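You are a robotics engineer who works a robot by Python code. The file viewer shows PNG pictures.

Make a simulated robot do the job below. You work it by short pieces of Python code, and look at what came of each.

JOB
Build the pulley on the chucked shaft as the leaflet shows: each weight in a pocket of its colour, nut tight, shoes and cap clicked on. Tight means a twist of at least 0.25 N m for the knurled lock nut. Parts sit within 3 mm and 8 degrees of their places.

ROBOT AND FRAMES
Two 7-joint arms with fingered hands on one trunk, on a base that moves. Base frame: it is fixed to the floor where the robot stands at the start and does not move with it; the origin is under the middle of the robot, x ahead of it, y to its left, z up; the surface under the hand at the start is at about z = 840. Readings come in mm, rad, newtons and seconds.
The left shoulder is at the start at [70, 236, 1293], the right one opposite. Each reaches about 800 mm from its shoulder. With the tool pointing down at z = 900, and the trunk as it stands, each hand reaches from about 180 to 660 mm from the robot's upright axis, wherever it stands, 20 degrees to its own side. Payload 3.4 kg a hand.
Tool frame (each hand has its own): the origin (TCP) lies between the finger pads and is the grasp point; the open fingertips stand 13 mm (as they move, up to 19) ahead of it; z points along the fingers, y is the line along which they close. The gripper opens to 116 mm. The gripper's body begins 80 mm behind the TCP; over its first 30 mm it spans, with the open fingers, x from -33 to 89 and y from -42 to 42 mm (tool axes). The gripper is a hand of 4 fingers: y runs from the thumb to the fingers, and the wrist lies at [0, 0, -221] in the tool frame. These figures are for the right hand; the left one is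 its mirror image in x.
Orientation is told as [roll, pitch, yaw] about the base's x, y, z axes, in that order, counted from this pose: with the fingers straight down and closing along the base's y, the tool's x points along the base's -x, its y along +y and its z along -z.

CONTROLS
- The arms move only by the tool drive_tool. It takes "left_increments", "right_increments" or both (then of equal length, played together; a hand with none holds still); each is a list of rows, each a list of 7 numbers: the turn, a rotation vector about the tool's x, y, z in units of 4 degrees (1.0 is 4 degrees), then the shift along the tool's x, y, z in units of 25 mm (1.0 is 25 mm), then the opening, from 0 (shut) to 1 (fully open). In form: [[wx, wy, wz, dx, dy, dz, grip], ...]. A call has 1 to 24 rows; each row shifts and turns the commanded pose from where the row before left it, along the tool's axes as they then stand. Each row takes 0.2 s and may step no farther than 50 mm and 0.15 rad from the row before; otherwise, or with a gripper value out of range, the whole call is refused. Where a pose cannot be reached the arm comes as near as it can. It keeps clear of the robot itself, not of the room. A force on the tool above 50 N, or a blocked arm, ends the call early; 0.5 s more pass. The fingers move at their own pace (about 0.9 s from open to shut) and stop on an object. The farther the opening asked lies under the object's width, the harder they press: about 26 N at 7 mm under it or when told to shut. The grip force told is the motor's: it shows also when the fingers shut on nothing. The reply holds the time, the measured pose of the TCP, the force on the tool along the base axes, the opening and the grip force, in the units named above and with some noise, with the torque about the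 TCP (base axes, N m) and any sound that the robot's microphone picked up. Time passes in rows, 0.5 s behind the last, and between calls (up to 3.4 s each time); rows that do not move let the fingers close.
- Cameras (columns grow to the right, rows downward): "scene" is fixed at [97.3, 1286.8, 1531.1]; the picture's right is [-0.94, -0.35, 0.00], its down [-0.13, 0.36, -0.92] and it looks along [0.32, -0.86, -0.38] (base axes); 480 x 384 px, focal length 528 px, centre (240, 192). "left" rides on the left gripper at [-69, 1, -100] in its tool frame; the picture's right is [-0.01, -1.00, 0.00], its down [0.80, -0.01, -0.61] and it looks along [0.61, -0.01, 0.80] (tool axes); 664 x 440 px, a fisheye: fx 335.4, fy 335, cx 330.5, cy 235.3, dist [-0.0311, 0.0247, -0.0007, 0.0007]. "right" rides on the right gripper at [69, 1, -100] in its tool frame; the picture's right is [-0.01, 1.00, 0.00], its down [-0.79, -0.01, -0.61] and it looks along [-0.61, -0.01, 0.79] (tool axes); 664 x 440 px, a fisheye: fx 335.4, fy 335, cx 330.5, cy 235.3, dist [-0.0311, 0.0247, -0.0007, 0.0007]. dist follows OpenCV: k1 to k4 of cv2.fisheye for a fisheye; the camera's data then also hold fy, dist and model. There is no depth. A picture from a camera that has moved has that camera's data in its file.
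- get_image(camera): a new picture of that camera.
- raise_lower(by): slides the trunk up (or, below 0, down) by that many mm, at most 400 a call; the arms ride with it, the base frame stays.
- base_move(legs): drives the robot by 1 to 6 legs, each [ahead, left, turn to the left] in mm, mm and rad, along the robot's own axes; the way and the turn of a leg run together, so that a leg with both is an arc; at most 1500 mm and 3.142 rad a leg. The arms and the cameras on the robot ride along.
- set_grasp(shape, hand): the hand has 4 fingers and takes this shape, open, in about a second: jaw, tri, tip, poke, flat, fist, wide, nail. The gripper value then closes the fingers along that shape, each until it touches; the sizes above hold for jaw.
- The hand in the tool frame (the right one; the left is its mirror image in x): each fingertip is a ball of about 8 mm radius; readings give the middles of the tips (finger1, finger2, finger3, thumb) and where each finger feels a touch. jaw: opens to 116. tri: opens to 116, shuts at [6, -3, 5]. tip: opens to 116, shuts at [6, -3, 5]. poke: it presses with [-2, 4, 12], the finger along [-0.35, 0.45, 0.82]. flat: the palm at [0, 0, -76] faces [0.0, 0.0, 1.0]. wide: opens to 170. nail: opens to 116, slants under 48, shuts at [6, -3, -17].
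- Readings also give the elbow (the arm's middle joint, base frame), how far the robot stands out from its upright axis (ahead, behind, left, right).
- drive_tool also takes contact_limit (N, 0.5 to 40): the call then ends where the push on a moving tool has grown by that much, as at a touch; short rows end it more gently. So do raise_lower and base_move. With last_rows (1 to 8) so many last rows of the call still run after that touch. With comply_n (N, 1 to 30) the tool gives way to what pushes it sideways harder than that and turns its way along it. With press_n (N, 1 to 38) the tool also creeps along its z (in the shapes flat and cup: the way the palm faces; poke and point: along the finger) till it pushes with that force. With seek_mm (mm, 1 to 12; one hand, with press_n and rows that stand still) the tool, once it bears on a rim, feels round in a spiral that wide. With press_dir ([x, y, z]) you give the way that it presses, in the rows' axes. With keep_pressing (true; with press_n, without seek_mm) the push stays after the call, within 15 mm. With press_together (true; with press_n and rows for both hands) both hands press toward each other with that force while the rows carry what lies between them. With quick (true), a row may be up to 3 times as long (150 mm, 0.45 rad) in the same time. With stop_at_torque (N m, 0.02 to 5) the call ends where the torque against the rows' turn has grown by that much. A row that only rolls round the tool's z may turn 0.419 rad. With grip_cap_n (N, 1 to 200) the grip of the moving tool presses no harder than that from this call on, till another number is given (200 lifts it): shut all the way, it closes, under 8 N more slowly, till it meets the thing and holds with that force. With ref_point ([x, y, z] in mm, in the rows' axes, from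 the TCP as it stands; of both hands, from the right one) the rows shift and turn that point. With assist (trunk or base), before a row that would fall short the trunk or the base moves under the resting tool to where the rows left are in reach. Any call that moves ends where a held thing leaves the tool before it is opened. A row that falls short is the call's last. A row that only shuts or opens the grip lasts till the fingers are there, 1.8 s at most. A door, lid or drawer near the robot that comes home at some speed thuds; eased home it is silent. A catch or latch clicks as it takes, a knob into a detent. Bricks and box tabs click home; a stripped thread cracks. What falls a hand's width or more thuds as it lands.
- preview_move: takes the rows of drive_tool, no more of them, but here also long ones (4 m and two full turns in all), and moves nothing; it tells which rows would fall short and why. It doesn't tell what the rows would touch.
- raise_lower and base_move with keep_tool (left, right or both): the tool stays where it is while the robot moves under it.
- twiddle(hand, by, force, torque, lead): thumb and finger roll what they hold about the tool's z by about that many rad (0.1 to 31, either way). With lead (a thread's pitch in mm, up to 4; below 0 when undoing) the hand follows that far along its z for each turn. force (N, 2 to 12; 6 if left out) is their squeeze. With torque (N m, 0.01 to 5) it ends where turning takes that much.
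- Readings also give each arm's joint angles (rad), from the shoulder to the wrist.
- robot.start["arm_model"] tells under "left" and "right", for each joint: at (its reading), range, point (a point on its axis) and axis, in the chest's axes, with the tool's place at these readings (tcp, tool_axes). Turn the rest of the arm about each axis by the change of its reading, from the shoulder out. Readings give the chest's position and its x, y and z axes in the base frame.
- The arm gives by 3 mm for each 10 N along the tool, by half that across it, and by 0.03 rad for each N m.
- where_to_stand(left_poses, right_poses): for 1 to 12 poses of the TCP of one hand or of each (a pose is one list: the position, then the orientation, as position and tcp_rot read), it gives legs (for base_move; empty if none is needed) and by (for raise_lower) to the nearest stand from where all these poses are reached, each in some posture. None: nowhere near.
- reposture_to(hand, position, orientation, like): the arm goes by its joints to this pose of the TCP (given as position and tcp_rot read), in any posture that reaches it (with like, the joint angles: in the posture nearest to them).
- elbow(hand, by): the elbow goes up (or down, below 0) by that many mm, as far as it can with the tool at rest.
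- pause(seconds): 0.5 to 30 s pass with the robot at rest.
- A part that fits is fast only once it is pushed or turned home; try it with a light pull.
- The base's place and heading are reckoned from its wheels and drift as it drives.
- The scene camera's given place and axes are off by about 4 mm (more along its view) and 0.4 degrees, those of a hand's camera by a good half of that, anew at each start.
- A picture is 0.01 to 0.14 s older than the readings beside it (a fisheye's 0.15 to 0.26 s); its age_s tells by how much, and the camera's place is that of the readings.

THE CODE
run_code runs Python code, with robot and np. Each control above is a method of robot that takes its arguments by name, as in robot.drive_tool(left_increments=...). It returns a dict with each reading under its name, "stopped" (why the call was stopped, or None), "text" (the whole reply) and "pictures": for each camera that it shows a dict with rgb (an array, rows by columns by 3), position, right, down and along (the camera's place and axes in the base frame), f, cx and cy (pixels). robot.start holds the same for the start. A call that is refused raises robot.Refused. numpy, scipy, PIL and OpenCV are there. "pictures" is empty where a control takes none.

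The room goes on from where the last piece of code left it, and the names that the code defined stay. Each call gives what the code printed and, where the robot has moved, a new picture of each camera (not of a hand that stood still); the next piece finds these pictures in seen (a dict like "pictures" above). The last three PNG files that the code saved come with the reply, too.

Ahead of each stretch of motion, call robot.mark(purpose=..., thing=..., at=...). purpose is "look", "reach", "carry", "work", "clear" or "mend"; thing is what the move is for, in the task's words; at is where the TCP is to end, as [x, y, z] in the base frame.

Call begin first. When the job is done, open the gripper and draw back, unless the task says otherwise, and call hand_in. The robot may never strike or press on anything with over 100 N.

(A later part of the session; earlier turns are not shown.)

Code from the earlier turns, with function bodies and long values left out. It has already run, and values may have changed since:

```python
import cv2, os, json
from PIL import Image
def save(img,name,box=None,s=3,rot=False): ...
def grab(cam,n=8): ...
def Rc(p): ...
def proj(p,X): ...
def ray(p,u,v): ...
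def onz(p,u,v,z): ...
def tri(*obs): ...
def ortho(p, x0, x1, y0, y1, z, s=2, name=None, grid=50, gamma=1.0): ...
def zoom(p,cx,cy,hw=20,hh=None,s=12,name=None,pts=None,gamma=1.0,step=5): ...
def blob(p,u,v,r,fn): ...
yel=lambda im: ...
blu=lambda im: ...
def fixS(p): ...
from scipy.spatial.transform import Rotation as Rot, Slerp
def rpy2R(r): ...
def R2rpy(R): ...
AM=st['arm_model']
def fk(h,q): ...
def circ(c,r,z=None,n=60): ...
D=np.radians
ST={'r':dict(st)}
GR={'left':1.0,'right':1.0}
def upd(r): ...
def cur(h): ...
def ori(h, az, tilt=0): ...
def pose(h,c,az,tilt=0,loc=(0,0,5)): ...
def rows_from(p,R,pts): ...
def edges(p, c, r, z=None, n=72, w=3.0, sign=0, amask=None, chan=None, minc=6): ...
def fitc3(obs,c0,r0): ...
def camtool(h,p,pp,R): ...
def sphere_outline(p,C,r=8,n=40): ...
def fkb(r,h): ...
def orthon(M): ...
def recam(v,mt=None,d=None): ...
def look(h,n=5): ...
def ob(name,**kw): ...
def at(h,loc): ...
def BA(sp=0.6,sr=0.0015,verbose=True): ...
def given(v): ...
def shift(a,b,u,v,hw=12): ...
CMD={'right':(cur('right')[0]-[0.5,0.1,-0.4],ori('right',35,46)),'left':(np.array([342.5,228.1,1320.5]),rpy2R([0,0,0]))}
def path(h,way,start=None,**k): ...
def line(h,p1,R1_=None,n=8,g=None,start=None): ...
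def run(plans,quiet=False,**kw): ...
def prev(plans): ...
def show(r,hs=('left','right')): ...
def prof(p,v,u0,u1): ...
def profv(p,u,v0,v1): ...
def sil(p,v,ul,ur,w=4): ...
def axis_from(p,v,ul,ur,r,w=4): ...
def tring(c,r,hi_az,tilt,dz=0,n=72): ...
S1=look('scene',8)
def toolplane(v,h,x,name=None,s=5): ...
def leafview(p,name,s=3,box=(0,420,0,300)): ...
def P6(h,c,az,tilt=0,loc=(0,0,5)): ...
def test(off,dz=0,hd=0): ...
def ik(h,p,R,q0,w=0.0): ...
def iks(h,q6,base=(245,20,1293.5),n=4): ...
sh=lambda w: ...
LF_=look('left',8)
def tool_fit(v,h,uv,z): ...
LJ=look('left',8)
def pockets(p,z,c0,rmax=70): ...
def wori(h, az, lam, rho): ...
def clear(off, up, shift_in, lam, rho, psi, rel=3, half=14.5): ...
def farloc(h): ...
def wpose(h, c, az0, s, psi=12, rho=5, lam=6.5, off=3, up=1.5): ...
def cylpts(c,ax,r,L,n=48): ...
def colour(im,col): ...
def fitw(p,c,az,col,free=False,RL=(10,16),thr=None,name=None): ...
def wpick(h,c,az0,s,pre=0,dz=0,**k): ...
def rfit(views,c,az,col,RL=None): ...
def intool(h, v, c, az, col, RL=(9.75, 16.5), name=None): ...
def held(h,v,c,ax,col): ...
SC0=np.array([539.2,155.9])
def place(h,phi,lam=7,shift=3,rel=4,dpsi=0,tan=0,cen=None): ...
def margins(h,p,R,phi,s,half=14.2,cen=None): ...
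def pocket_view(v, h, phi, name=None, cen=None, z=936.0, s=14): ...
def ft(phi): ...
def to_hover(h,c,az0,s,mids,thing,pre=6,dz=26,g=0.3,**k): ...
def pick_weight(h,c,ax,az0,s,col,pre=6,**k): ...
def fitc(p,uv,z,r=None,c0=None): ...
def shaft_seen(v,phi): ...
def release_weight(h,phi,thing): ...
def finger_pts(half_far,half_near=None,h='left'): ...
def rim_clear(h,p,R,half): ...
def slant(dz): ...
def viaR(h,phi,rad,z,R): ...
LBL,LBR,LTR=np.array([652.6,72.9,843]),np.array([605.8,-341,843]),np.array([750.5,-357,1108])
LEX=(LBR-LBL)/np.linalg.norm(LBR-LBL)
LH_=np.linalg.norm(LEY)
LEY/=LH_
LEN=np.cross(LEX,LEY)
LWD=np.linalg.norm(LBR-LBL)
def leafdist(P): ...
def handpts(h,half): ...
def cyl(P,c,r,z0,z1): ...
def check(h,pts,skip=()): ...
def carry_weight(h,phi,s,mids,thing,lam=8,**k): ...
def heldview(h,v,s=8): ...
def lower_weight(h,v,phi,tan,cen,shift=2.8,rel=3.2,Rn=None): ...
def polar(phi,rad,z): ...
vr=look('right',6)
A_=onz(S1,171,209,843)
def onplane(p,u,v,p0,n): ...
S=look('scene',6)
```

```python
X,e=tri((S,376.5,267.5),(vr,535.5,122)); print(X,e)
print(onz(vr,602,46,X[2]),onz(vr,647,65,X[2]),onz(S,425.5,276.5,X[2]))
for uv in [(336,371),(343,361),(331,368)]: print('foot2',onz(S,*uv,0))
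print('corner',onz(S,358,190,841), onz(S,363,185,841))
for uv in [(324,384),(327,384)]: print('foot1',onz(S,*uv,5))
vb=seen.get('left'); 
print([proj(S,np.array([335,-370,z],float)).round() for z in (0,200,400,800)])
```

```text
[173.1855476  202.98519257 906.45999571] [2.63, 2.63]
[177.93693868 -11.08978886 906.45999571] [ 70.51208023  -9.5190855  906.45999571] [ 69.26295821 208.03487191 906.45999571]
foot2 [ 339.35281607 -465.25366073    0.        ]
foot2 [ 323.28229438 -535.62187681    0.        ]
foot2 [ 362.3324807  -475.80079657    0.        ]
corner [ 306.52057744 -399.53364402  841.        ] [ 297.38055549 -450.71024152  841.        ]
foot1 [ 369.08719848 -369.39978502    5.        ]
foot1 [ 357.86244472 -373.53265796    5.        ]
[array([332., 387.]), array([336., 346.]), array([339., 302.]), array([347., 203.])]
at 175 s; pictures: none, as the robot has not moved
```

```python
import time
NV=np.array([0.99367,-0.11235,0]); LV=np.array([0.11235,0.99367,0]); WALL=948.
def nl(n,l,z): return n*NV+l*LV+np.array([0,0,z])
def Rz_(a): return Rot.from_euler('z',a).as_matrix()
_AX={h:[np.array(a)/np.linalg.norm(a) for a in AM[h]['axis']] for h in AM}; _PT={h:np.array(AM[h]['point'],float) for h in AM}
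def _rod(a,t):
    K=np.array([[0,-a[2],a[1]],[a[2],0,-a[0]],[-a[1],a[0],0]]); return np.eye(3)+np.sin(t)*K+(1-np.cos(t))*K@K
def fkj(h,q):
    m=AM[h]; R=np.eye(3); t=np.zeros(3); pts=[]; ax=[]
    for i in range(7):
        a=_AX[h][i]; p=_PT[h][i]; pts.append(R@p+t); ax.append(R@a); Ri=_rod(a,q[i]-m['at'][i]); t=R@(p-Ri@p)+t; R=R@Ri
    return R@np.array(m['tcp'])+t,R@np.array(m['tool_axes']).T,np.array(pts),np.array(ax)
def jac(p,pts,ax): return np.vstack([np.cross(ax,p-pts).T/200,ax.T])
def ikd(h,p,R,q,it=30,null=None):
    lim=np.array(AM[h]['range']); q=np.array(q,float)
    for k in range(it):
        a,B,pts,ax=fkj(h,q); e=np.r_[(p-a)/200,Rot.from_matrix(R@B.T).as_rotvec()]
        if np.linalg.norm(e)<1e-3: break
        J=jac(a,pts,ax); dq=J.T@np.linalg.solve(J@J.T+1e-4*np.eye(6),e); dq*=min(1,0.4/abs(dq).max()); q=np.clip(q+dq,lim[:,0],lim[:,1])
    return q,np.linalg.norm(e)
def selfmotion(h,p,R,q0,n=40,st=0.1):
    q,e=ikd(h,p,R,q0,80)
    if e>3e-3: return []
    out=[q]
    for sg in(1,-1):
        qq=q.copy(); d0=None
        for k in range(n):
            a,B,pts,ax=fkj(h,qq); d=np.linalg.svd(jac(a,pts,ax))[2][-1]
            d=d*(np.sign(d@d0) if d0 is not None else sg*np.sign(d[2])); d0=d
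            q2,e=ikd(h,p,R,qq+st*d,10); lim=np.array(AM[h]['range'])
            if e>3e-3 or np.linalg.norm(q2-qq)<st*0.5 or (q2<lim[:,0]).any() or (q2>lim[:,1]).any(): break
            qq=q2; out.append(qq)
    return out
def tri_d(P,lat):   # gusset: triangle in the plane lateral=lat
    n=P@NV; z=P[:,2]; l=P@LV; T=np.array([[640,843],[830,843],[765,1072.]]); d=np.full(len(P),1e9); ins=np.ones(len(P),bool); Q=np.stack([n,z],1)
    for a,b in zip(T,np.roll(T,-1,0)):
        e=b-a; t=np.clip((Q-a)@e/(e@e),0,1); d=np.minimum(d,np.linalg.norm(Q-a-t[:,None]*e,axis=1)); ins&=(e[0]*(Q-a)[:,1]-e[1]*(Q-a)[:,0])>=0
    return np.hypot(np.where(ins,0,d),l-lat)-3
def boxd(P,lo,hi):
    Q=np.stack([P@NV,P@LV,P[:,2]],1); return np.linalg.norm(np.maximum(np.maximum(np.array(lo)-Q,Q-np.array(hi)),0),axis=1)
def roomd(P,rad):
    return {'leaf':(leafdist(P)-2-rad).min(),'gus':(np.minimum(tri_d(P,-194.5),tri_d(P,51))-rad).min(),'wall':(WALL-P@NV-rad).min(),
     'post':(boxd(P,[930,-310,0],[990,-262,2000])-rad).min(),'rail':(boxd(P,[925,-900,1290],[990,900,1400])-rad).min(),'shaft':(cyl(P,SC0,15,900,1058)-rad).min()}
def chestof(st): return np.array([st[0]+3*np.cos(st[2]),st[1]+3*np.sin(st[2]),st[3]]),Rz_(st[2])
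def armpts(h,q,C):
    a,B,pts,ax=fkj(h,q); W=C[0]+pts@C[1].T; t=np.linspace(0,1,12)[:,None]; sh,el,wr=W[1],W[3],W[5]
    return np.vstack([sh+(el-sh)*t,el+(wr-el)*t]),np.r_[np.full(12,62.),np.linspace(52,46,12)],el
def handw(h,p,R,half):
    P,rad=handpts(h,half); sx=1 if h=='right' else -1
    X=np.array([[sx*x,y,z] for x in(70,95) for y in(-24,24) for z in(-95,-130)],float)
    return p+np.vstack([P,X])@R.T,np.r_[rad,np.zeros(len(X))]
def evalpose(h,p,R,st,q0s,half=22,verbose=True):
    C=chestof(st); pc=C[1].T@(p-C[0]); Rc_=C[1].T@R; lim=np.array(AM[h]['range']); best=None
    for q0 in q0s:
        for q in selfmotion(h,pc,Rc_,q0):
            P,rad,el=armpts(h,q,C); d=roomd(P,rad); m=np.minimum(q-lim[:,0],lim[:,1]-q).min(); sc=min(min(d.values()),m*150,60)+0.01*el[2]
            if best is None or sc>best[0]: best=(sc,q,el,d,m)
        if best is not None: break
    hd=roomd(*handw(h,p,R,half))
    if verbose:
        f=lambda d:{k:round(float(x)) for k,x in d.items() if x<45}
        print('  none' if best is None else '  q %s el %s arm %s lim %.2f'%(best[1].round(2),best[2].round(),f(best[3]),best[4]),'hand',f(hd))
    return best
Q0R=[np.array([1.3,0.5,1.5,1.2,1.5,-0.8,0.]),np.array([2.07,0.6,-1.46,1.4,1.94,-1.5,-0.66]),np.array([1.0,0.3,2.0,1.5,2.0,-1.0,1.5]),np.array([0.6,0.5,1.2,1.9,2.5,-1.3,-1.5])]
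print(AM['left']['range'],AM['left']['at'],AM['left']['axis'])
ql=np.array(ST['r']['left_joint angles']); print(fkj('left',ql)[0]+ST['r']['chest position'],cur('left')[0])
r=prev({'left':[(CMD['left'][0]+[0,0,20],CMD['left'][1],0.17)]}); print(r.keys())
```

```text
[[-1.15192, 2.96706], [-0.40143, 2.56563], [-2.56563, 2.56563], [0.03491, 2.51327], [-2.86234, 2.86234], [-2.00713, 2.00713], [-3.00197, 3.00197]] [-0.06161, 2.3555, 0.65415, 1.96943, -0.64403, 1.64724, -0.8327] [[0.0, -1.0, -0.0002], [0.9982, 0.0, -0.0593], [-0.0419, -0.7075, -0.7055], [0.5741, 0.5609, -0.5965], [-0.7373, 0.671, -0.0787], [0.6729, 0.7397, 0.0026], [-0.0035, -0.0003, 1.0]]
[481.84475066 131.5706301  952.62530592] [482.4 132.1 951.9]
every row is in reach
left fingertips at the last pose, as now bent (base frame): [[469.0, 110.0, 969.0], [505.0, 121.0, 962.0], [495.0, 155.0, 965.0], [459.0, 145.0, 971.0]]
dict_keys(['stopped', 'text', 'every row is in reach', 'left fingertips at the last pose, as now bent (base frame)', 'pictures'])
at 175 s; pictures: scene
```

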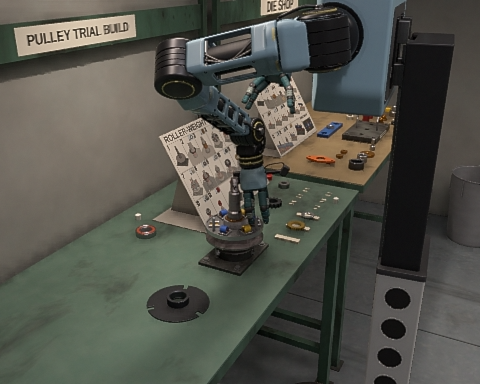

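```python
Q0R=[np.array([1.46,0.21,2.23,1.5,1.79,-0.98,x]) for x in(1.5,-1.5)]+[np.array([0.5,0.5,1.2,1.9,2.5,-1.3,x]) for x in(1.5,-1.5)]
Y3=np.array([852.5,-224,851.]); SH={'behind':np.array([868,-345,852.]),'back':np.array([884,68,852.]),'front':np.array([356,-260,852.])}
def fpose(h,c,az,lam=0,rho=0):
    R=wori(h,az,lam,rho); return np.array(c,float)-R@farloc(h),R
def standfor(n,l,th,z=1433):
    s=nl(n,l,0); th=D(th); b=s-Rz_(th)@np.array([70,-236.,0]); cor=[(b+Rz_(th)@np.array([-54,y,0]))@NV for y in(-108,108)]
    print('base',b[:2].round(),'column gap',round(348-max(cor))); return (b[0],b[1],th,z)
t0=time.time()
st=standfor(502,-50,35)
T=[('y3',wpick('right',Y3,-2,1,pre=0,up=2)),('behind',fpose('right',SH['behind'],-6,-6,0)),('behind2',fpose('right',SH['behind'],-30,-3,3)),('back',fpose('right',SH['back'],-90,0,0)),('back2',fpose('right',SH['back'],-80,8,0)),('front',fpose('right',SH['front'],-6,3)),('bearing',pose('right',(815,141,850),-90)),
 ('pocket',wpose('right',polar(24.4,50,944),204.4,1,psi=8)),('pin54',fpose('right',polar(54.4,58.7,975),234)),('pin174',fpose('right',polar(174.4,58.7,975),-6)),('pin294',fpose('right',polar(294.4,58.7,975),100))]
for nme,(p,R) in T: print(nme,end=''); evalpose('right',p,R,st,Q0R)
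print(time.time()-t0)
```

```text
base [301.  47.] column gap 24
y3  q [1.16 0.27 2.47 1.13 1.47 0.69 0.54] el [ 732.  -49. 1309.] arm {'leaf': 11, 'wall': 26} lim 0.10 hand {'leaf': 38, 'gus': 22, 'wall': 22}
behind  q [ 2.95  1.97  2.49  0.93 -1.4   0.56  1.66] el [ 634. -308. 1310.] arm {'leaf': -13, 'gus': 39, 'wall': 43, 'post': 27} lim 0.02 hand {'leaf': 28, 'gus': 25, 'wall': 31, 'post': 15}
behind2  q [0.97 0.55 2.51 0.89 1.64 0.74 1.  ] el [ 724. -136. 1287.] arm {'leaf': 9, 'wall': 24, 'post': 20} lim 0.06 hand {'gus': -2, 'wall': 18, 'post': 11}
back  q [ 1.17  0.34 -2.51  0.69  2.31 -0.64  0.77] el [ 729.  -35. 1311.] arm {'leaf': 6, 'wall': 33} lim 0.05 hand {'leaf': 45, 'wall': 22}
back2  q [ 1.19  0.45 -2.47  0.81  2.43 -0.53  0.43] el [ 739.  -61. 1319.] arm {'leaf': 14, 'wall': 28} lim 0.10 hand {'leaf': 42, 'wall': 22}
front  none hand {}
bearing  q [ 1.26 -0.32  2.57  0.94  1.02  0.54 -3.  ] el [ 652.   93. 1330.] arm {'leaf': 29} lim 0.00 hand {'leaf': 37}
pocket  q [ 0.1   0.39 -0.91  1.91  0.27 -1.51  2.58] el [ 578. -150. 1175.] arm {} lim 0.42 hand {'shaft': 0}
pin54  q [ 0.68  0.38 -1.4   1.77  0.74 -1.54  2.57] el [ 676.  -70. 1231.] arm {} lim 0.43 hand {'shaft': 31}
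pin174  q [ 1.22  0.13 -2.16  2.01  0.95 -1.21  1.26] el [ 706.   30. 1325.] arm {} lim 0.41 hand {'shaft': 31}
pin294  q [ 1.29  0.64 -2.24  2.22  0.82 -1.11 -0.86] el [ 756. -100. 1353.] arm {} lim 0.29 hand {'shaft': 29}
1.4036271572113037
at 175 s; pictures: none, as the robot has not moved
```

```python
from scipy.optimize import minimize
LIM=np.array(AM['right']['range'])
def opt_target(st,mk,x0,bnds,q0,half=22,h='right',verbose=True,qm=0.12):
    C=chestof(st)
    def dist(z):
        q=z[:7]; p,R=mk(z[7:]*30); P,rad,el=armpts(h,q,C); d1=roomd(P,rad); d2=roomd(*handw(h,p,R,half)); return d1,d2,el
    def eq(z):
        p,R=mk(z[7:-1]*30); a,B,_,_=fkj(h,z[:7]); return np.r_[(C[0]+C[1]@a-p)/200,Rot.from_matrix(C[1]@B@R.T).as_rotvec()]
    def ine(z):
        d1,d2,_=dist(z[:-1]); return np.r_[list(d1.values()),list(d2.values())]/100-z[-1]
    p,R=mk(np.array(x0,float)); q,e=ikd(h,C[1].T@(p-C[0]),C[1].T@R,q0,60)
    b=[(l+qm,u-qm) for l,u in LIM]; b[3]=(0.55,b[3][1]); b+= [(l/30,u/30) for l,u in bnds]+[(-1,0.45)]
    s=minimize(lambda z:-z[-1],np.r_[q,np.array(x0)/30,0],jac=lambda z:np.r_[np.zeros(len(z)-1),-1],constraints=[{'type':'eq','fun':eq},{'type':'ineq','fun':ine}],bounds=b,method='SLSQP',options={'maxiter':60,'ftol':1e-4})
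    z=s.x; d1,d2,el=dist(z[:-1]); f=lambda d:{k:round(float(x)) for k,x in d.items() if x<35}
    ok=np.linalg.norm(eq(z))<5e-3
    if verbose: print('  ',ok,'clear',round(z[-1]*100),'x',(z[7:-1]*30).round(),'q',z[:7].round(2),'el',el.round(),f(d1),f(d2))
    return (z[-1]*100 if ok else -99),z
qn=np.array([1.2,0.45,-2.3,0.9,2.3,-0.6,0.])
TT={'y3':(lambda x:wpick('right',Y3,-2,1,pre=x[0],up=2),[0],[(-5,15)],[1.2,0.45,-2.3,0.9,1.0,-0.6,0.]),
 'behind':(lambda x:fpose('right',SH['behind'],*x),[-6,0,0],[(-60,60),(-6,15),(-8,8)],[1.2,0.45,-2.3,0.9,1.0,-0.6,0.]),
 'back':(lambda x:fpose('right',SH['back'],*x),[-80,5,0],[(-150,60),(0,25),(-8,8)],[1.19,0.45,-2.47,0.81,2.43,-0.53,0.43])}
for l_,th in[(-50,35),(-100,35),(-150,35),(-100,25),(-100,45)]:
    n_=348-20+126*np.cos(D(th+6.45))+129*np.sin(D(th+6.45)); print(l_,th,round(n_),end=' '); st=standfor(n_,l_,th)
    for k,(mk,x0,bn,q0) in TT.items(): print(k,end=''); opt_target(st,mk,x0,bn,np.array(q0))
```

```text
-50 35 508 base [306.  46.] column gap 18
y3   True clear 22 x [-0.] q [ 1.15  1.09 -2.45  1.16  2.01 -0.51 -1.24] el [ 733. -229. 1355.] {'leaf': 22, 'wall': 26} {'gus': 22, 'wall': 22}
behind   True clear 14 x [-2. -2.  8.] q [ 0.96  1.17 -2.45  0.97  2.43 -0.34 -1.52] el [ 713. -257. 1345.] {'leaf': 14, 'wall': 30, 'post': 28} {'gus': 14, 'wall': 22, 'post': 14}
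back   True clear 19 x [-84.  14.   0.] q [ 1.2   0.53 -2.45  0.89  2.58 -0.44  0.32] el [ 750.  -81. 1324.] {'leaf': 19, 'wall': 23} {'wall': 19}
-100 35 508 base [301.  -3.] column gap 18
y3   True clear 22 x [-0.] q [ 1.16  1.03 -2.39  1.19  1.88 -0.56 -1.06] el [ 735. -261. 1351.] {'leaf': 22, 'wall': 26} {'gus': 22, 'wall': 22}
behind   True clear 15 x [-2. -2.  8.] q [ 1.06  1.15 -2.45  1.09  2.02 -0.35 -1.11] el [ 715. -298. 1352.] {'leaf': 15, 'wall': 31, 'post': 29} {'gus': 15, 'wall': 23, 'post': 15}
back   True clear 14 x [-85.  19.   1.] q [ 1.12  0.42 -2.38  0.68  2.74 -0.52  0.2 ] el [ 730. -104. 1303.] {'leaf': 14, 'wall': 18} {'wall': 14}
-150 35 508 base [295. -53.] column gap 18
y3   True clear 22 x [-0.] q [ 1.16  0.94 -2.34  1.17  1.82 -0.62 -0.94] el [ 735. -288. 1345.] {'leaf': 23, 'wall': 26} {'gus': 22, 'wall': 22}
behind   True clear 16 x [-2. -3.  8.] q [ 1.13  1.1  -2.45  1.17  1.77 -0.39 -0.81] el [ 719. -333. 1354.] {'leaf': 16, 'wall': 32, 'post': 30} {'gus': 16, 'wall': 24, 'post': 16}
back   True clear -2 x [-81.  24.  -5.] q [ 1.05  0.33 -2.26  0.55  2.74 -0.49  0.05] el [ 709. -135. 1285.] {'leaf': -2, 'gus': 34, 'wall': 30} {'wall': 22}
-100 25 503 base [325.  28.] column gap 18
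y3   True clear 22 x [0.] q [ 1.22  0.87 -2.45  1.16  1.88 -0.59 -1.09] el [ 728. -262. 1348.] {'leaf': 22, 'wall': 26} {'gus': 22, 'wall': 22}
behind   True clear 14 x [-2. -2.  8.] q [ 1.12  1.03 -2.45  1.05  1.94 -0.42 -1.11] el [ 703. -304. 1346.] {'leaf': 14, 'wall': 29, 'post': 27} {'gus': 14, 'wall': 22, 'post': 14}
back   True clear 12 x [-85.  19.   1.] q [ 1.12  0.24 -2.44  0.61  2.74 -0.57  0.18] el [ 721. -100. 1297.] {'leaf': 12, 'wall': 17} {'wall': 13}
-100 45 507 base [277. -39.] column gap 18
y3   True clear 22 x [-0.] q [ 1.12  1.14 -2.41  1.19  2.02 -0.51 -1.11] el [ 741. -248. 1357.] {'leaf': 24, 'wall': 26} {'gus': 22, 'wall': 22}
behind   True clear 16 x [-2. -3.  8.] q [ 0.97  1.24 -2.45  1.1   2.25 -0.28 -1.22] el [ 725. -283. 1355.] {'leaf': 16, 'wall': 32, 'post': 30} {'gus': 16, 'wall': 24, 'post': 16}
back   True clear 14 x [-85.  19.   1.] q [ 1.08  0.57 -2.29  0.68  2.74 -0.52  0.19] el [ 729. -104. 1302.] {'leaf': 14, 'wall': 18} {'wall': 14}
at 175 s; pictures: none, as the robot has not moved
```

```python
def sim(h,q,pts,C):
    out=[]
    for p,R,*_ in pts:
        q,e=ikd(h,C[1].T@(p-C[0]),C[1].T@R,q,20); out.append((q,e))
    return out
def simq(h,qa,qb,n=20):
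    a,A,_,_=fkj(h,qa); b,B,_,_=fkj(h,qb); sl=Slerp([0,1],Rot.from_matrix([A,B])); q=np.array(qa)
    for t in np.linspace(0,1,n)[1:]: q,e=ikd(h,a+(b-a)*t,sl(t).as_matrix(),q)
    print(q.round(2),np.round(qb,2),(fkj(h,q)[2][3]-fkj(h,qb)[2][3]).round())
Qs=[[0.414,0.387,-1.091,1.794,-2.585,1.477,-1.211],[0.545,0.49,-1.826,1.95,-2.822,1.159,-1.396],[0.529,0.461,-1.838,1.848,-2.827,1.089,-1.417],[0.749,0.431,-1.539,1.951,-2.445,1.403,-1.58],[0.728,0.433,-1.571,1.894,-2.471,1.339,-1.611],[1.326,0.15,-2.543,1.943,-2.056,0.836,-3.009],[1.25,0.136,-2.56,1.84,-2.068,0.799,-3.016],[1.463,0.213,-2.227,1.963,-1.791,0.983,-2.632],[1.414,0.199,-2.257,1.899,-1.819,0.951,-2.653]]
for a,b in zip(Qs[:-1],Qs[1:]): simq('left',a,b)
X,e=tri((S,30,41),(vr,98,383)); print(X,e,X@NV)
zoom(vr,60,390,60,45,7,'z1.png',gamma=0.7,step=10); zoom(S,110,45,110,45,4,'z2.png',gamma=0.7,step=10)
```

```text
[ 0.39  0.51 -1.67  1.95 -2.86  1.2  -1.53] [ 0.55  0.49 -1.83  1.95 -2.82  1.16 -1.4 ] [-33.   6. -13.]
[ 0.53  0.46 -1.84  1.85 -2.83  1.09 -1.42] [ 0.53  0.46 -1.84  1.85 -2.83  1.09 -1.42] [-0.  0. -0.]
[ 0.81  0.43 -1.6   1.95 -2.41  1.37 -1.54] [ 0.75  0.43 -1.54  1.95 -2.44  1.4  -1.58] [10.  0. 10.]
[ 0.72  0.43 -1.57  1.89 -2.47  1.34 -1.61] [ 0.73  0.43 -1.57  1.89 -2.47  1.34 -1.61] [-1.  0. -0.]
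[ 1.33  0.14 -2.55  1.94 -2.05  0.83 -3.  ] [ 1.33  0.15 -2.54  1.94 -2.06  0.84 -3.01] [ 1. -2.  1.]
[ 1.26  0.12 -2.57  1.84 -2.06  0.79 -3.  ] [ 1.25  0.14 -2.56  1.84 -2.07  0.8  -3.02] [ 1. -3.  2.]
[ 1.47  0.21 -2.24  1.96 -1.78  0.97 -2.63] [ 1.46  0.21 -2.23  1.96 -1.79  0.98 -2.63] [ 1. -2.  2.]
[ 1.41  0.2  -2.26  1.9  -1.82  0.95 -2.65] [ 1.41  0.2  -2.26  1.9  -1.82  0.95 -2.65] [ 0. -0.  0.]
[ 983.0523958   290.74978285 1380.60910819] [3.33, 3.33] 944.1639360260925
at 175 s; pictures: z1.png, z2.png
```

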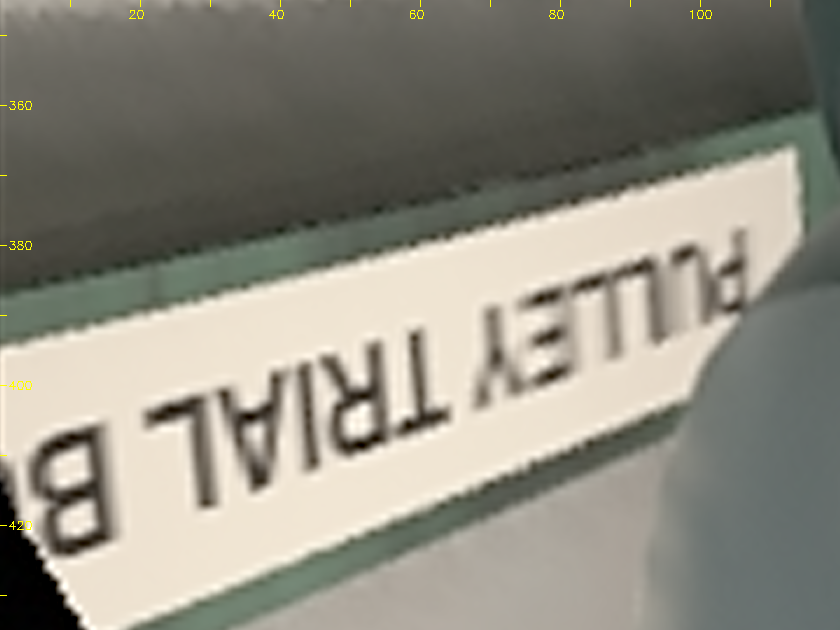

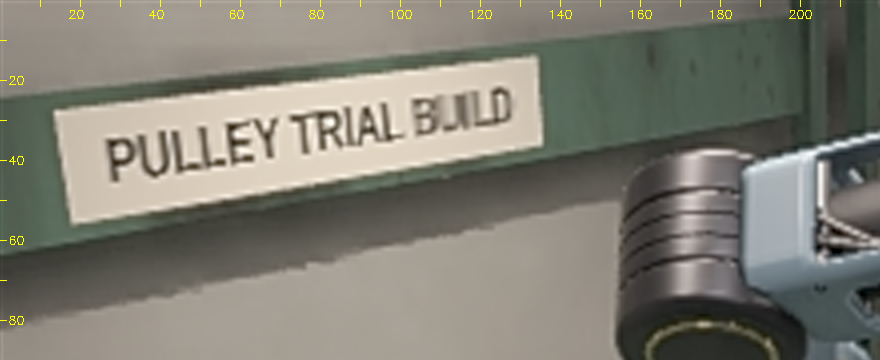

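```python
X,e=tri((S,18.5,56),(vr,113.5,366)); print(X,e,X@NV)
for uv in [(200,28),(201,10),(207,10)]:
    Y=onplane(S,*uv,X,NV); print(uv,Y.round(),Y@LV)
def simcheck(h,q,pts,st,every=1,half=None,show=True):
    C=chestof(st); lim=np.array(AM[h]['range']); best={}; qs=[]
    fine=[]; 
    for i,(p,R,g) in enumerate(pts):
        q,e=ikd(h,C[1].T@(p-C[0]),C[1].T@R,q,25); qs.append(q); P,rad,el=armpts(h,q,C)
        d={'A'+k:x for k,x in roomd(P,rad).items()}; d.update({'H'+k:x for k,x in roomd(*handw(h,p,R,half or max(8+g*58,14.5))).items()}); d['lim']=100*np.minimum(q-lim[:,0],lim[:,1]-q).min(); d['err']=-e*1000
        for k,x in d.items():
            if k not in best or x<best[k][0]: best[k]=(round(float(x)),i)
    if show: print(len(pts),{k:x for k,x in best.items() if x[0]<40},'q end',q.round(2),'el',el.round())
    return qs
n_=348-20+126*np.cos(D(38+6.45))+129*np.sin(D(38+6.45)); stC=standfor(n_,-65,38)
for k,(mk,x0,bn,q0) in TT.items():
    print(k,end=''); sc,z=opt_target(stC,mk,x0,bn,np.array(q0),qm=0.2); globals()['q_'+k]=z[:7]
pk=wpick('right',Y3,-2,1,pre=0,up=2); print(pk[0]@NV,pk[0]@LV)
wayout=[(pk[0]+[0,0,30],pk[1],0.24),(nl(858,-120,925),ori('right',-25,0),0.24),(nl(862,-120,975),ori('right',-75,0),0.24),(nl(862,-120,1140),ori('right',-85,0),0.24),(nl(790,-120,1165),ori('right',-90,0),0.24)]
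pts=path('right',wayout,start=pk,step=25,blend=15); qs=simcheck('right',q_y3,pts,stC)
for q in qs[::3]: print(q.round(2))
```

```text
[ 978.03252775  339.40022219 1352.85819705] [4.62, 4.62] 933.7099668862425
(200, 28) [ 890. -435. 1347.] -332.25531803492714
(201, 10) [ 889. -446. 1405.] -342.790172341181
(207, 10) [ 885. -486. 1403.] -383.0908712681632
base [297.  21.] column gap 18
y3   True clear 22 x [-0.] q [ 1.11  1.13 -2.37  1.18  1.95 -0.53 -1.17] el [ 733. -241. 1354.] {'leaf': 22, 'wall': 26} {'gus': 22, 'wall': 22}
behind   True clear 15 x [-2. -2.  8.] q [ 0.92  1.21 -2.37  1.02  2.28 -0.33 -1.38] el [ 714. -270. 1348.] {'leaf': 15, 'wall': 30, 'post': 28} {'gus': 15, 'wall': 23, 'post': 15}
back   True clear 18 x [-84.  16.   0.] q [ 1.16  0.56 -2.37  0.84  2.57 -0.46  0.31] el [ 745.  -91. 1317.] {'leaf': 18, 'wall': 22} {'wall': 18}
857.4810605803616 -131.21918274103655
24 {'Aleaf': (27, 0), 'Awall': (26, 0), 'Arail': (17, 16), 'Hleaf': (-1, 7), 'Hgus': (21, 0), 'Hwall': (22, 0), 'Hrail': (13, 18), 'lim': (9, 5), 'err': (-1, 9)} q end [ 1.71  2.22 -1.82  2.3   1.41 -1.52  0.75] el [ 531. -394. 1406.]
[ 1.18  1.17 -2.4   1.24  1.89 -0.55 -1.13]
[ 1.35  1.33 -2.45  1.42  1.75 -0.56 -0.77]
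[ 1.46  1.46 -2.47  1.55  1.58 -0.57 -0.32]
[ 1.53  1.55 -2.43  1.61  1.51 -0.67  0.07]
[ 1.58  1.64 -2.38  1.68  1.46 -0.78  0.44]
[ 1.66  1.85 -2.18  1.84  1.39 -1.08  0.51]
[ 1.71  1.98 -1.97  1.96  1.41 -1.35  0.56]
[ 1.71  2.15 -1.85  2.2   1.41 -1.49  0.7 ]
at 175 s; pictures: none, as the robot has not moved
```

```python
def curst():
    r=ST['r']; b=r['robot x, y, heading']; return (b[0],b[1],b[2],r['chest position'][2])
def to_stand(p,R,sa,sb):  # pose that is (p,R) once the robot stands at sa, as seen while it stands at sb
    Q=Rz_(sb[2]-sa[2]); return np.array([sb[0],sb[1],sb[3]])+Q@(p-np.array([sa[0],sa[1],sa[3]])),Q@R
stA=curst(); print(stA,stC)
pR=to_stand(nl(780,-120,1175),ori('right',-90,0),stC,stA); pL=to_stand(np.array([600,410,1030.]),ori('left',220,0),stC,stA); print(pR[0],pL[0])
p,R=CMD['right']
wayR=[((p*2+pR[0])/3,ori('right',17,25),0.6),((p+2*pR[0])/3,ori('right',-55,8),0.3),(*pR,0.24)]
ptsR=path('right',wayR,step=35,blend=15); qsR=simcheck('right',np.array(ST['r']['right_joint angles']),ptsR,stA)
p,R=CMD['left']; f,l=ft(204.4)
wayL=[(p+[0,0,18],R,0.17),(p-8*f+[0,0,42],R,0.17),(polar(160,105,1015),ori('left',60,3),0.4),(polar(90,125,1020),ori('left',125,0),0.6),(*pL,0.6)]
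ptsL=path('left',wayL,step=35,blend=15); check('left',ptsL[2:]); qsL=simcheck('left',np.array(ST['r']['left_joint angles']),ptsL,stA)
wayin=[(nl(850,-120,1160),ori('right',-88,0),0.24),(nl(864,-120,1120),ori('right',-88,0),0.24),(nl(866,-120,985),ori('right',-85,0),0.24),(nl(866,-122,925),ori('right',-58,0),0.24),(nl(862,-127,895),ori('right',-25,2),0.24),(pk[0]+[0,0,26],pk[1],0.24),(*pk,0.24)]
pts=path('right',wayin,start=(nl(780,-120,1175),ori('right',-90,0)),step=25,blend=15); qs=simcheck('right',qsR[-1],pts,stC)
```

```text
(231.1, 100.4, -0.003, 1413.5) (np.float64(297.306512914573), np.float64(21.180026750477595), np.float64(0.6632251157578453), 1433)
[ 455.15161899 -365.81847392 1155.5       ] [ 709.36516292  219.00334169 1010.5       ]
32 {'lim': (0, 3), 'err': (-665, 8)} q end [ 0.16  2.52 -0.98  2.34  2.17 -0.58  0.51] el [ 282. -314. 1622.]
clear 24 {'shaft': (18.4, 7), 'shaft2': (19.2, 2), 'sheaves': (45.7, 0), 'wts': (30.7, 0), 'pin': (20.0, 0), 'leaflet': (93.7, 23), 'table': (140.7, 0)}
26 {'Hshaft': (3, 0), 'lim': (14, 8), 'err': (-1, 25)} q end [ 1.4   0.5  -1.92  1.5  -1.7   1.14 -0.48] el [ 550.  443. 1363.]
26 {'Aleaf': (-4, 25), 'Awall': (26, 25), 'Arail': (14, 6), 'Hleaf': (17, 18), 'Hgus': (22, 24), 'Hwall': (22, 25), 'Hrail': (10, 6), 'lim': (8, 0), 'err': (-1, 18)} q end [-0.06  1.06 -0.56  1.18  1.17 -0.99 -1.18] el [ 653. -294. 1285.]
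at 175 s; pictures: none, as the robot has not moved
```

```python
HOV=(nl(780,-120,1175),ori('right',-90,0))
wayin=[(nl(845,-120,1155),ori('right',-88,0),0.24),(nl(858,-120,1120),ori('right',-88,0),0.24),(nl(866,-120,985),ori('right',-85,0),0.24),(nl(866,-122,925),ori('right',-58,0),0.24),(nl(862,-127,895),ori('right',-25,2),0.24),(pk[0]+[0,0,26],pk[1],0.24),(*pk,0.24)]
pin_=path('right',wayin,start=HOV,step=25,blend=15)
qs=simcheck('right',q_y3,pin_[::-1][1:]+[(*HOV,0.24)],stC); qH=qs[-1]; qs=simcheck('right',qH,pin_,stC)
q0=np.array(ST['r']['right_joint angles']); C=chestof(stA)
for t in np.linspace(0,1,9):
    q=q0+(qH-q0)*t; a,B,_,_=fkj('right',q); p=C[0]+C[1]@a; R=C[1]@B; d=roomd(*handw('right',p,R,60)); print(p.round(),R[:,2].round(2),round(d['leaf']),armpts('right',q,C)[2].round())
```

```text
26 {'Aleaf': (20, 6), 'Awall': (26, 1), 'Arail': (18, 18), 'Hleaf': (15, 18), 'Hgus': (22, 0), 'Hwall': (22, 1), 'Hrail': (14, 18), 'lim': (6, 7), 'err': (-1, 7)} q end [ 1.74  2.26 -1.81  2.34  1.42 -1.57  0.76] el [ 521. -394. 1401.]
26 {'Aleaf': (20, 18), 'Awall': (26, 25), 'Arail': (18, 6), 'Hleaf': (15, 6), 'Hgus': (22, 24), 'Hwall': (22, 25), 'Hrail': (14, 6), 'lim': (0, 13), 'err': (-1, 0)} q end [ 1.13  1.11 -2.41  1.18  1.99 -0.52 -1.18] el [ 735. -237. 1355.]
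[ 537. -114. 1181.] [ 0.01  0.64 -0.77] 174 [ 297. -406. 1467.]
[ 533. -154. 1176.] [ 0.01  0.53 -0.85] 174 [ 279. -404. 1474.]
[ 528. -195. 1174.] [ 0.02  0.42 -0.91] 174 [ 258. -401. 1477.]
[ 520. -236. 1174.] [ 0.03  0.32 -0.95] 191 [ 237. -397. 1475.]
[ 510. -273. 1175.] [ 0.04  0.22 -0.97] 221 [ 215. -392. 1467.]
[ 497. -306. 1174.] [ 0.04  0.14 -0.99] 204 [ 194. -387. 1453.]
[ 482. -333. 1171.] [ 0.03  0.07 -1.  ] 200 [ 175. -380. 1434.]
[ 468. -353. 1165.] [ 0.02  0.03 -1.  ] 209 [ 160. -373. 1410.]
[ 455. -366. 1155.] [-0. -0. -1.] 220 [ 150. -364. 1382.]
at 175 s; pictures: none, as the robot has not moved
```

```python
robot.mark(purpose='clear',thing='blue weight',at=list(pL[0]))
r=run({'left':ptsL})
pR=to_stand(*HOV,stC,(stA[0],stA[1],stA[2],1433))
robot.mark(purpose='reach',thing='yellow weight',at=list(pk[0]))
r=upd(robot.raise_lower(by=20)); r=upd(robot.set_grasp(shape='jaw',hand='right'))
r=upd(robot.reposture_to(hand='right',position=list(map(float,pR[0])),orientation=list(map(float,R2rpy(pR[1]))),like=list(map(float,qH))))
for h in('left','right'): CMD[h]=cur(h)
GR['right']=1.0
show(r,('left','right')); print(curst())
```

```text
left pos [710.5, 221.2, 1008.1] rot [-0.003, 0.006, 0.027] F [0.0, 0.0, 0.3] M [0.01, 0.02, -0.01] w 68.2 gf 0.1
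   tips [[-18.8, 42.8, 4.8], [18.7, 41.3, 4.8], [18.5, -43.8, 4.7], [-18.5, -41.6, 5.4]] q [1.395, 0.52, -1.897, 1.518, -1.709, 1.152, -0.492] elbow [548.2, 449.5, 1358.5]
    {'stopped': None, 'clock': 181.2, "left joints allow a turn about the tool's z of": [2.443, -3.491], 'robot x, y, heading': [231.1, 100.4, -0.003], 'chest position': [235.7, 98.2, 1410.6]}
   err left [ 1.1  2.2 -2.4] [-0.003  0.006 -0.005]
left pos [710.7, 220.6, 1029.1] rot [-0.005, 0.003, 0.026] F [-0.5, -0.1, 0.6] M [-0.02, -0.01, 0.01] w 68.2 gf 0.0
   tips [[-18.8, 42.8, 4.8], [18.7, 41.3, 4.8], [18.5, -43.8, 4.7], [-18.5, -41.6, 5.4]] q [1.396, 0.515, -1.909, 1.511, -1.703, 1.138, -0.494] elbow [547.5, 446.6, 1378.6]
right pos [453.6, -366.0, 1175.0] rot [0.001, 0.003, -2.235] F [0.2, 0.1, -0.5] M [0.0, 0.02, 0.02] w 115.5 gf 0.1
   tips [[19.0, 65.2, 4.7], [-18.9, 65.7, 4.8], [-18.8, -66.0, 4.9], [18.2, -66.3, 4.8]] q [1.665, 2.283, -1.763, 2.358, 1.442, -1.527, 0.749] elbow [146.6, -360.4, 1413.5]
    {'stopped': None, 'clock': 187.2, 'robot x, y, heading': [231.1, 100.4, -0.003], 'chest position': [234.9, 97.3, 1433.7]}
(231.1, 100.4, -0.003, 1433.7)
at 187 s; pictures: scene, right, left
```

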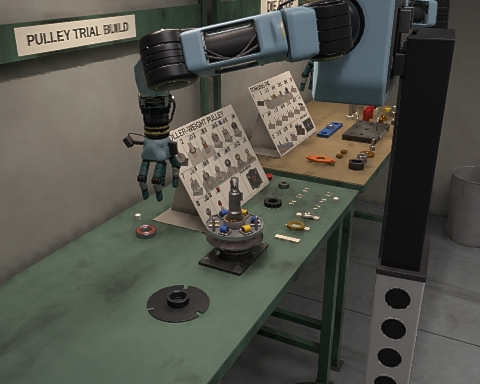

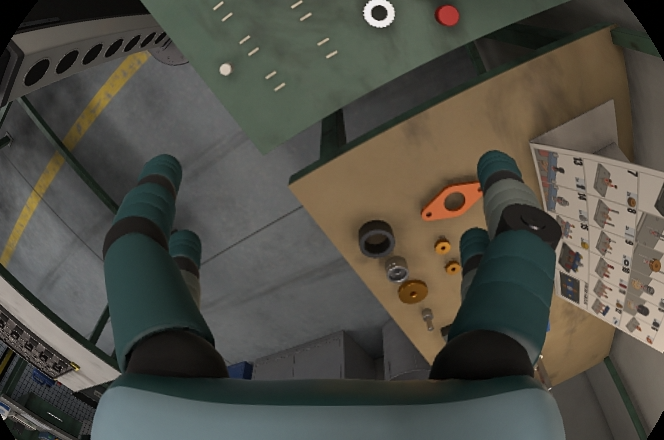

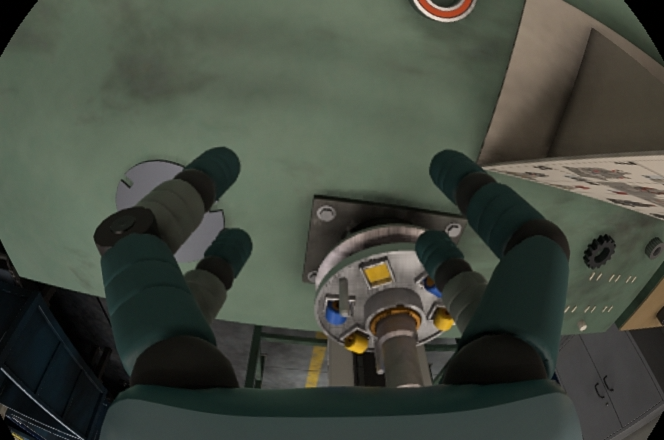

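```python
RF0=look('right',6); LF0=look('left',6); SF0=look('scene',6)
print('front shoe top',onz(RF0,225,69,858),'nut',onz(RF0,379,12,857),'cap',onz(RF0,447,15,862))
sa=curst(); dth=stC[2]-sa[2]; d=Rz_(-sa[2])[:2,:2]@(np.array(stC[:2])-sa[:2]); V=np.array([[np.sin(dth),-(1-np.cos(dth))],[1-np.cos(dth),np.sin(dth)]])/dth; leg=np.linalg.solve(V,d); print(leg,dth)
robot.mark(purpose='reach',thing='yellow weight',at=list(HOV[0]))
r=upd(robot.base_move(legs=[[float(leg[0]),float(leg[1]),float(dth)]]))
for h in('left','right'): CMD[h]=cur(h)
show(r,('left','right')); print(curst())
```

```text
front shoe top [ 360.53720073 -274.173254    858.        ] nut [ 551.0971092  -339.17652927  857.        ] cap [ 619.25494761 -386.57222985  862.        ]
[ 37.64498762 -98.20960552] 0.6662251157578453
left pos [597.9, 411.1, 1028.4] rot [-0.002, 0.005, 0.696] F [0.2, -0.6, -0.3] M [0.05, -0.01, 0.01] w 68.2 gf 0.1
   tips [[-18.8, 42.8, 4.8], [18.7, 41.3, 4.8], [18.5, -43.8, 4.7], [-18.5, -41.6, 5.4]] q [1.396, 0.515, -1.909, 1.511, -1.703, 1.14, -0.494] elbow [331.8, 490.3, 1380.5]
right pos [761.2, -206.7, 1175.3] rot [-0.001, 0.001, -1.565] F [-0.7, -0.1, 0.3] M [-0.02, 0.02, 0.02] w 115.5 gf 0.0
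   tips [[19.0, 65.2, 4.7], [-18.9, 65.7, 4.8], [-18.8, -66.0, 4.9], [18.2, -66.3, 4.8]] q [1.665, 2.279, -1.763, 2.358, 1.442, -1.525, 0.75] elbow [516.9, -392.9, 1412.1]
    {'stopped': None, 'clock': 189.9, 'robot x, y, heading': [297.0, 21.3, 0.67], 'chest position': [302.2, 21.0, 1434.3]}
(297.0, 21.3, 0.67, 1434.3)
at 190 s; pictures: scene, right, left
```

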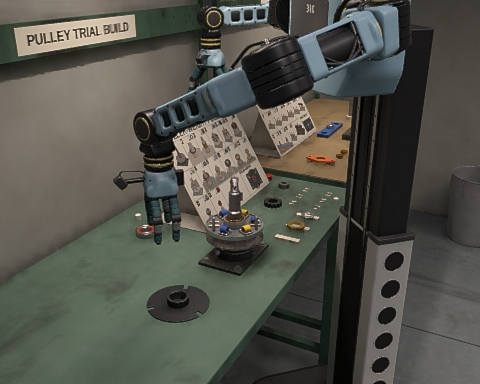

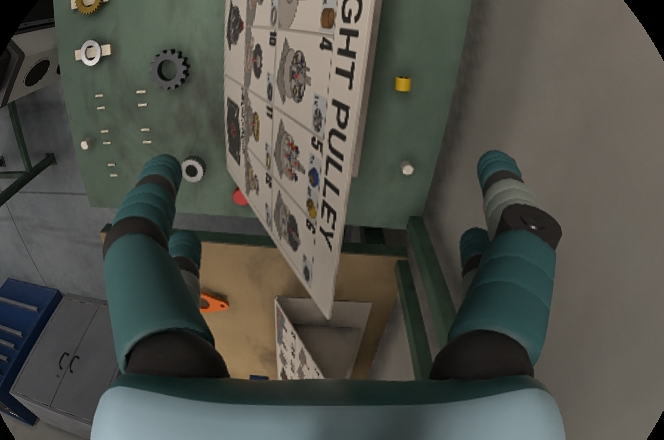

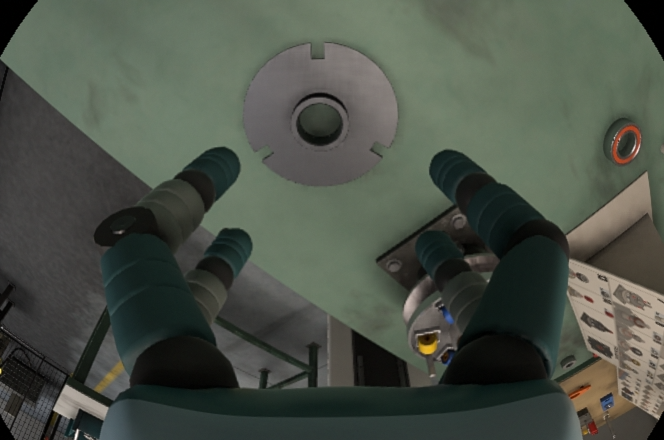

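```python
RG=look('right',6); LG2=look('left',6); SG=look('scene',6)
K={'leafTR':(750,-357,1108),'leafBR':(605.8,-341,843),'y3':Y3,'shoe':(868,-345,858),'nut':(551.5,-338,857),'sprocket':(542,-185,853),'washer':(416.9,-130.4,850),'shoeF':(360.5,-274,858)}
for k,x in K.items(): print(k,proj(RG,np.array(x,float)).round(1))
for k,x in {'plate':(579.7,400.9,858),'bearing':(815,141,855),'leafBL':(652.6,72.9,843)}.items(): print(k,proj(LG2,np.array(x,float)).round(1))
c,ax=fitw(RG,Y3,88,'y',RL=(9.75,16.6),name='z1.png')
print('shoe',onz(RG,408,171,858),tri((RG,408,171),(LJ,341,379.5)))
print('leaf corner',tri((RG,330.5,319),(SG,230,105)))
print('front shoe',tri((RG,85,145),(RF0,225,69)))
zoom(RG,400,150,70,110,4,'z2.png',gamma=0.7,step=10)
```

```text
leafTR [315.7 323.1]
leafBR [224.1 167.1]
y3 [400.3  87.7]
shoe [404.7 172.4]
nut [187.6 171.4]
sprocket [164.4  71.3]
washer [88.9 51.6]
shoeF [ 81.  145.9]
plate [326.2 120.9]
bearing [628.9 143.9]
leafBL [549.8 249.6]
weight [ 854.95 -218.41] axis 92.5 [] res 0.29
shoe [ 872.59340229 -342.5716301   858.        ] (array([ 869.68080072, -341.51579734,  858.99514261]), [2.57, 2.57])
leaf corner (array([ 758.78737679, -362.92156967, 1103.0712257 ]), [4.71, 4.71])
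front shoe (array([ 358.76708987, -275.31033174,  847.79661863]), [2.48, 2.48])
at 190 s; pictures: z1.png, z2.png
```

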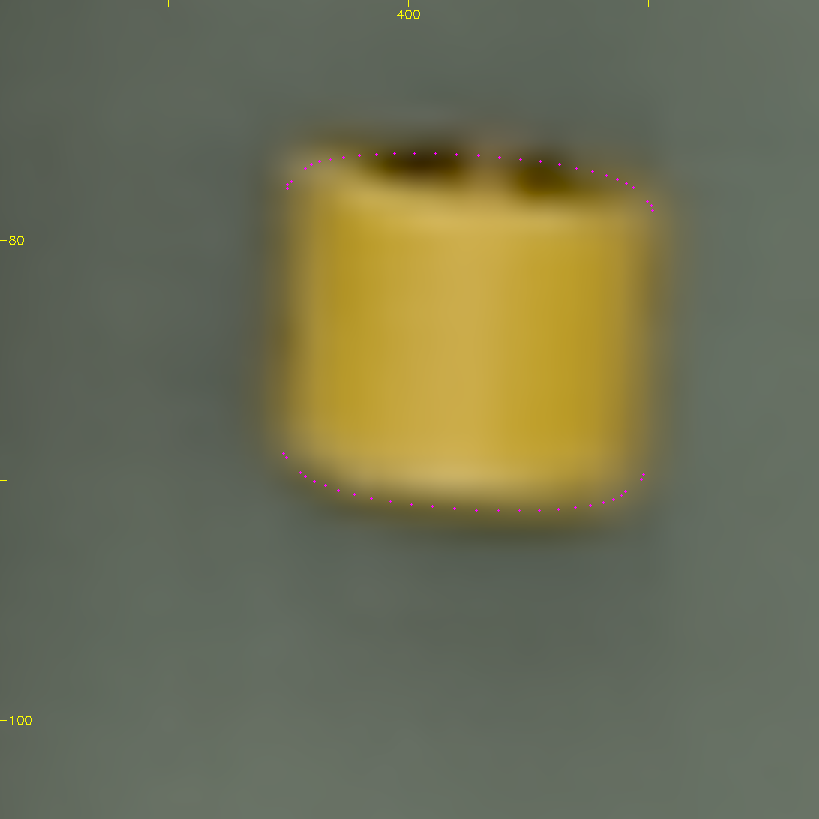

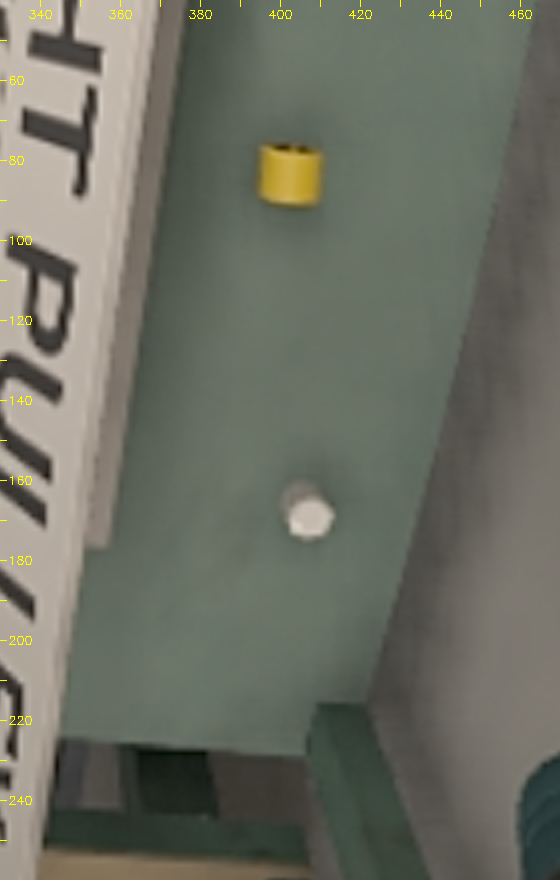

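```python
zoom(RG,335,290,40,40,8,'z1.png',gamma=0.8,step=10); zoom(RG,372,30,40,30,8,'z2.png',gamma=0.8,step=10)
def NL(X): return (round(X@NV,1),round(X@LV,1),round(X[2],1))
for uv in[(333,316),(383,2),(352,170)]: print('top edge',[NL(onz(RG,*uv,z)) for z in(1100,1108)])
for uv in[(462,40),(440,140),(422,213)]: print('back edge',NL(onz(RG,*uv,841)))
for uv in[(409,216),(422,216),(406,228)]: print('post',NL(onz(RG,*uv,841)))
for uv in[(357,176),(376,40)]: print('plate',NL(onz(RG,*uv,843)))
print('leaf BR',NL(onz(RG,227,168,843)), NL(np.array([605.8,-341,843])))
print(proj(SG,np.array([[750,-357,1108.],[797,60,1108]]))); zoom(SG,215,115,40,30,10,'z3.png',step=5)
```

```text
top edge [(np.float64(799.6), np.float64(-269.3), np.float64(1100.0)), (np.float64(798.4), np.float64(-259.4), np.float64(1108.0))]
top edge [(np.float64(797.7), np.float64(-36.8), np.float64(1100.0)), (np.float64(796.5), np.float64(-37.4), np.float64(1108.0))]
top edge [(np.float64(795.2), np.float64(-135.2), np.float64(1100.0)), (np.float64(794.2), np.float64(-131.3), np.float64(1108.0))]
back edge (np.float64(944.9), np.float64(-45.1), np.float64(841.0))
back edge (np.float64(947.1), np.float64(-193.7), np.float64(841.0))
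back edge (np.float64(951.8), np.float64(-320.3), np.float64(841.0))
post (np.float64(931.6), np.float64(-328.7), np.float64(841.0))
post (np.float64(953.3), np.float64(-326.0), np.float64(841.0))
post (np.float64(932.5), np.float64(-352.6), np.float64(841.0))
plate (np.float64(836.8), np.float64(-267.4), np.float64(843.0))
plate (np.float64(832.7), np.float64(-69.8), np.float64(843.0))
leaf BR (np.float64(644.7), np.float64(-272.0), np.float64(843.0)) (np.float64(640.3), np.float64(-270.8), np.float64(843.0))
[[230.60474071 104.95320977]
 [158.93755459 137.4993837 ]]
at 190 s; pictures: z1.png, z2.png, z3.png
```

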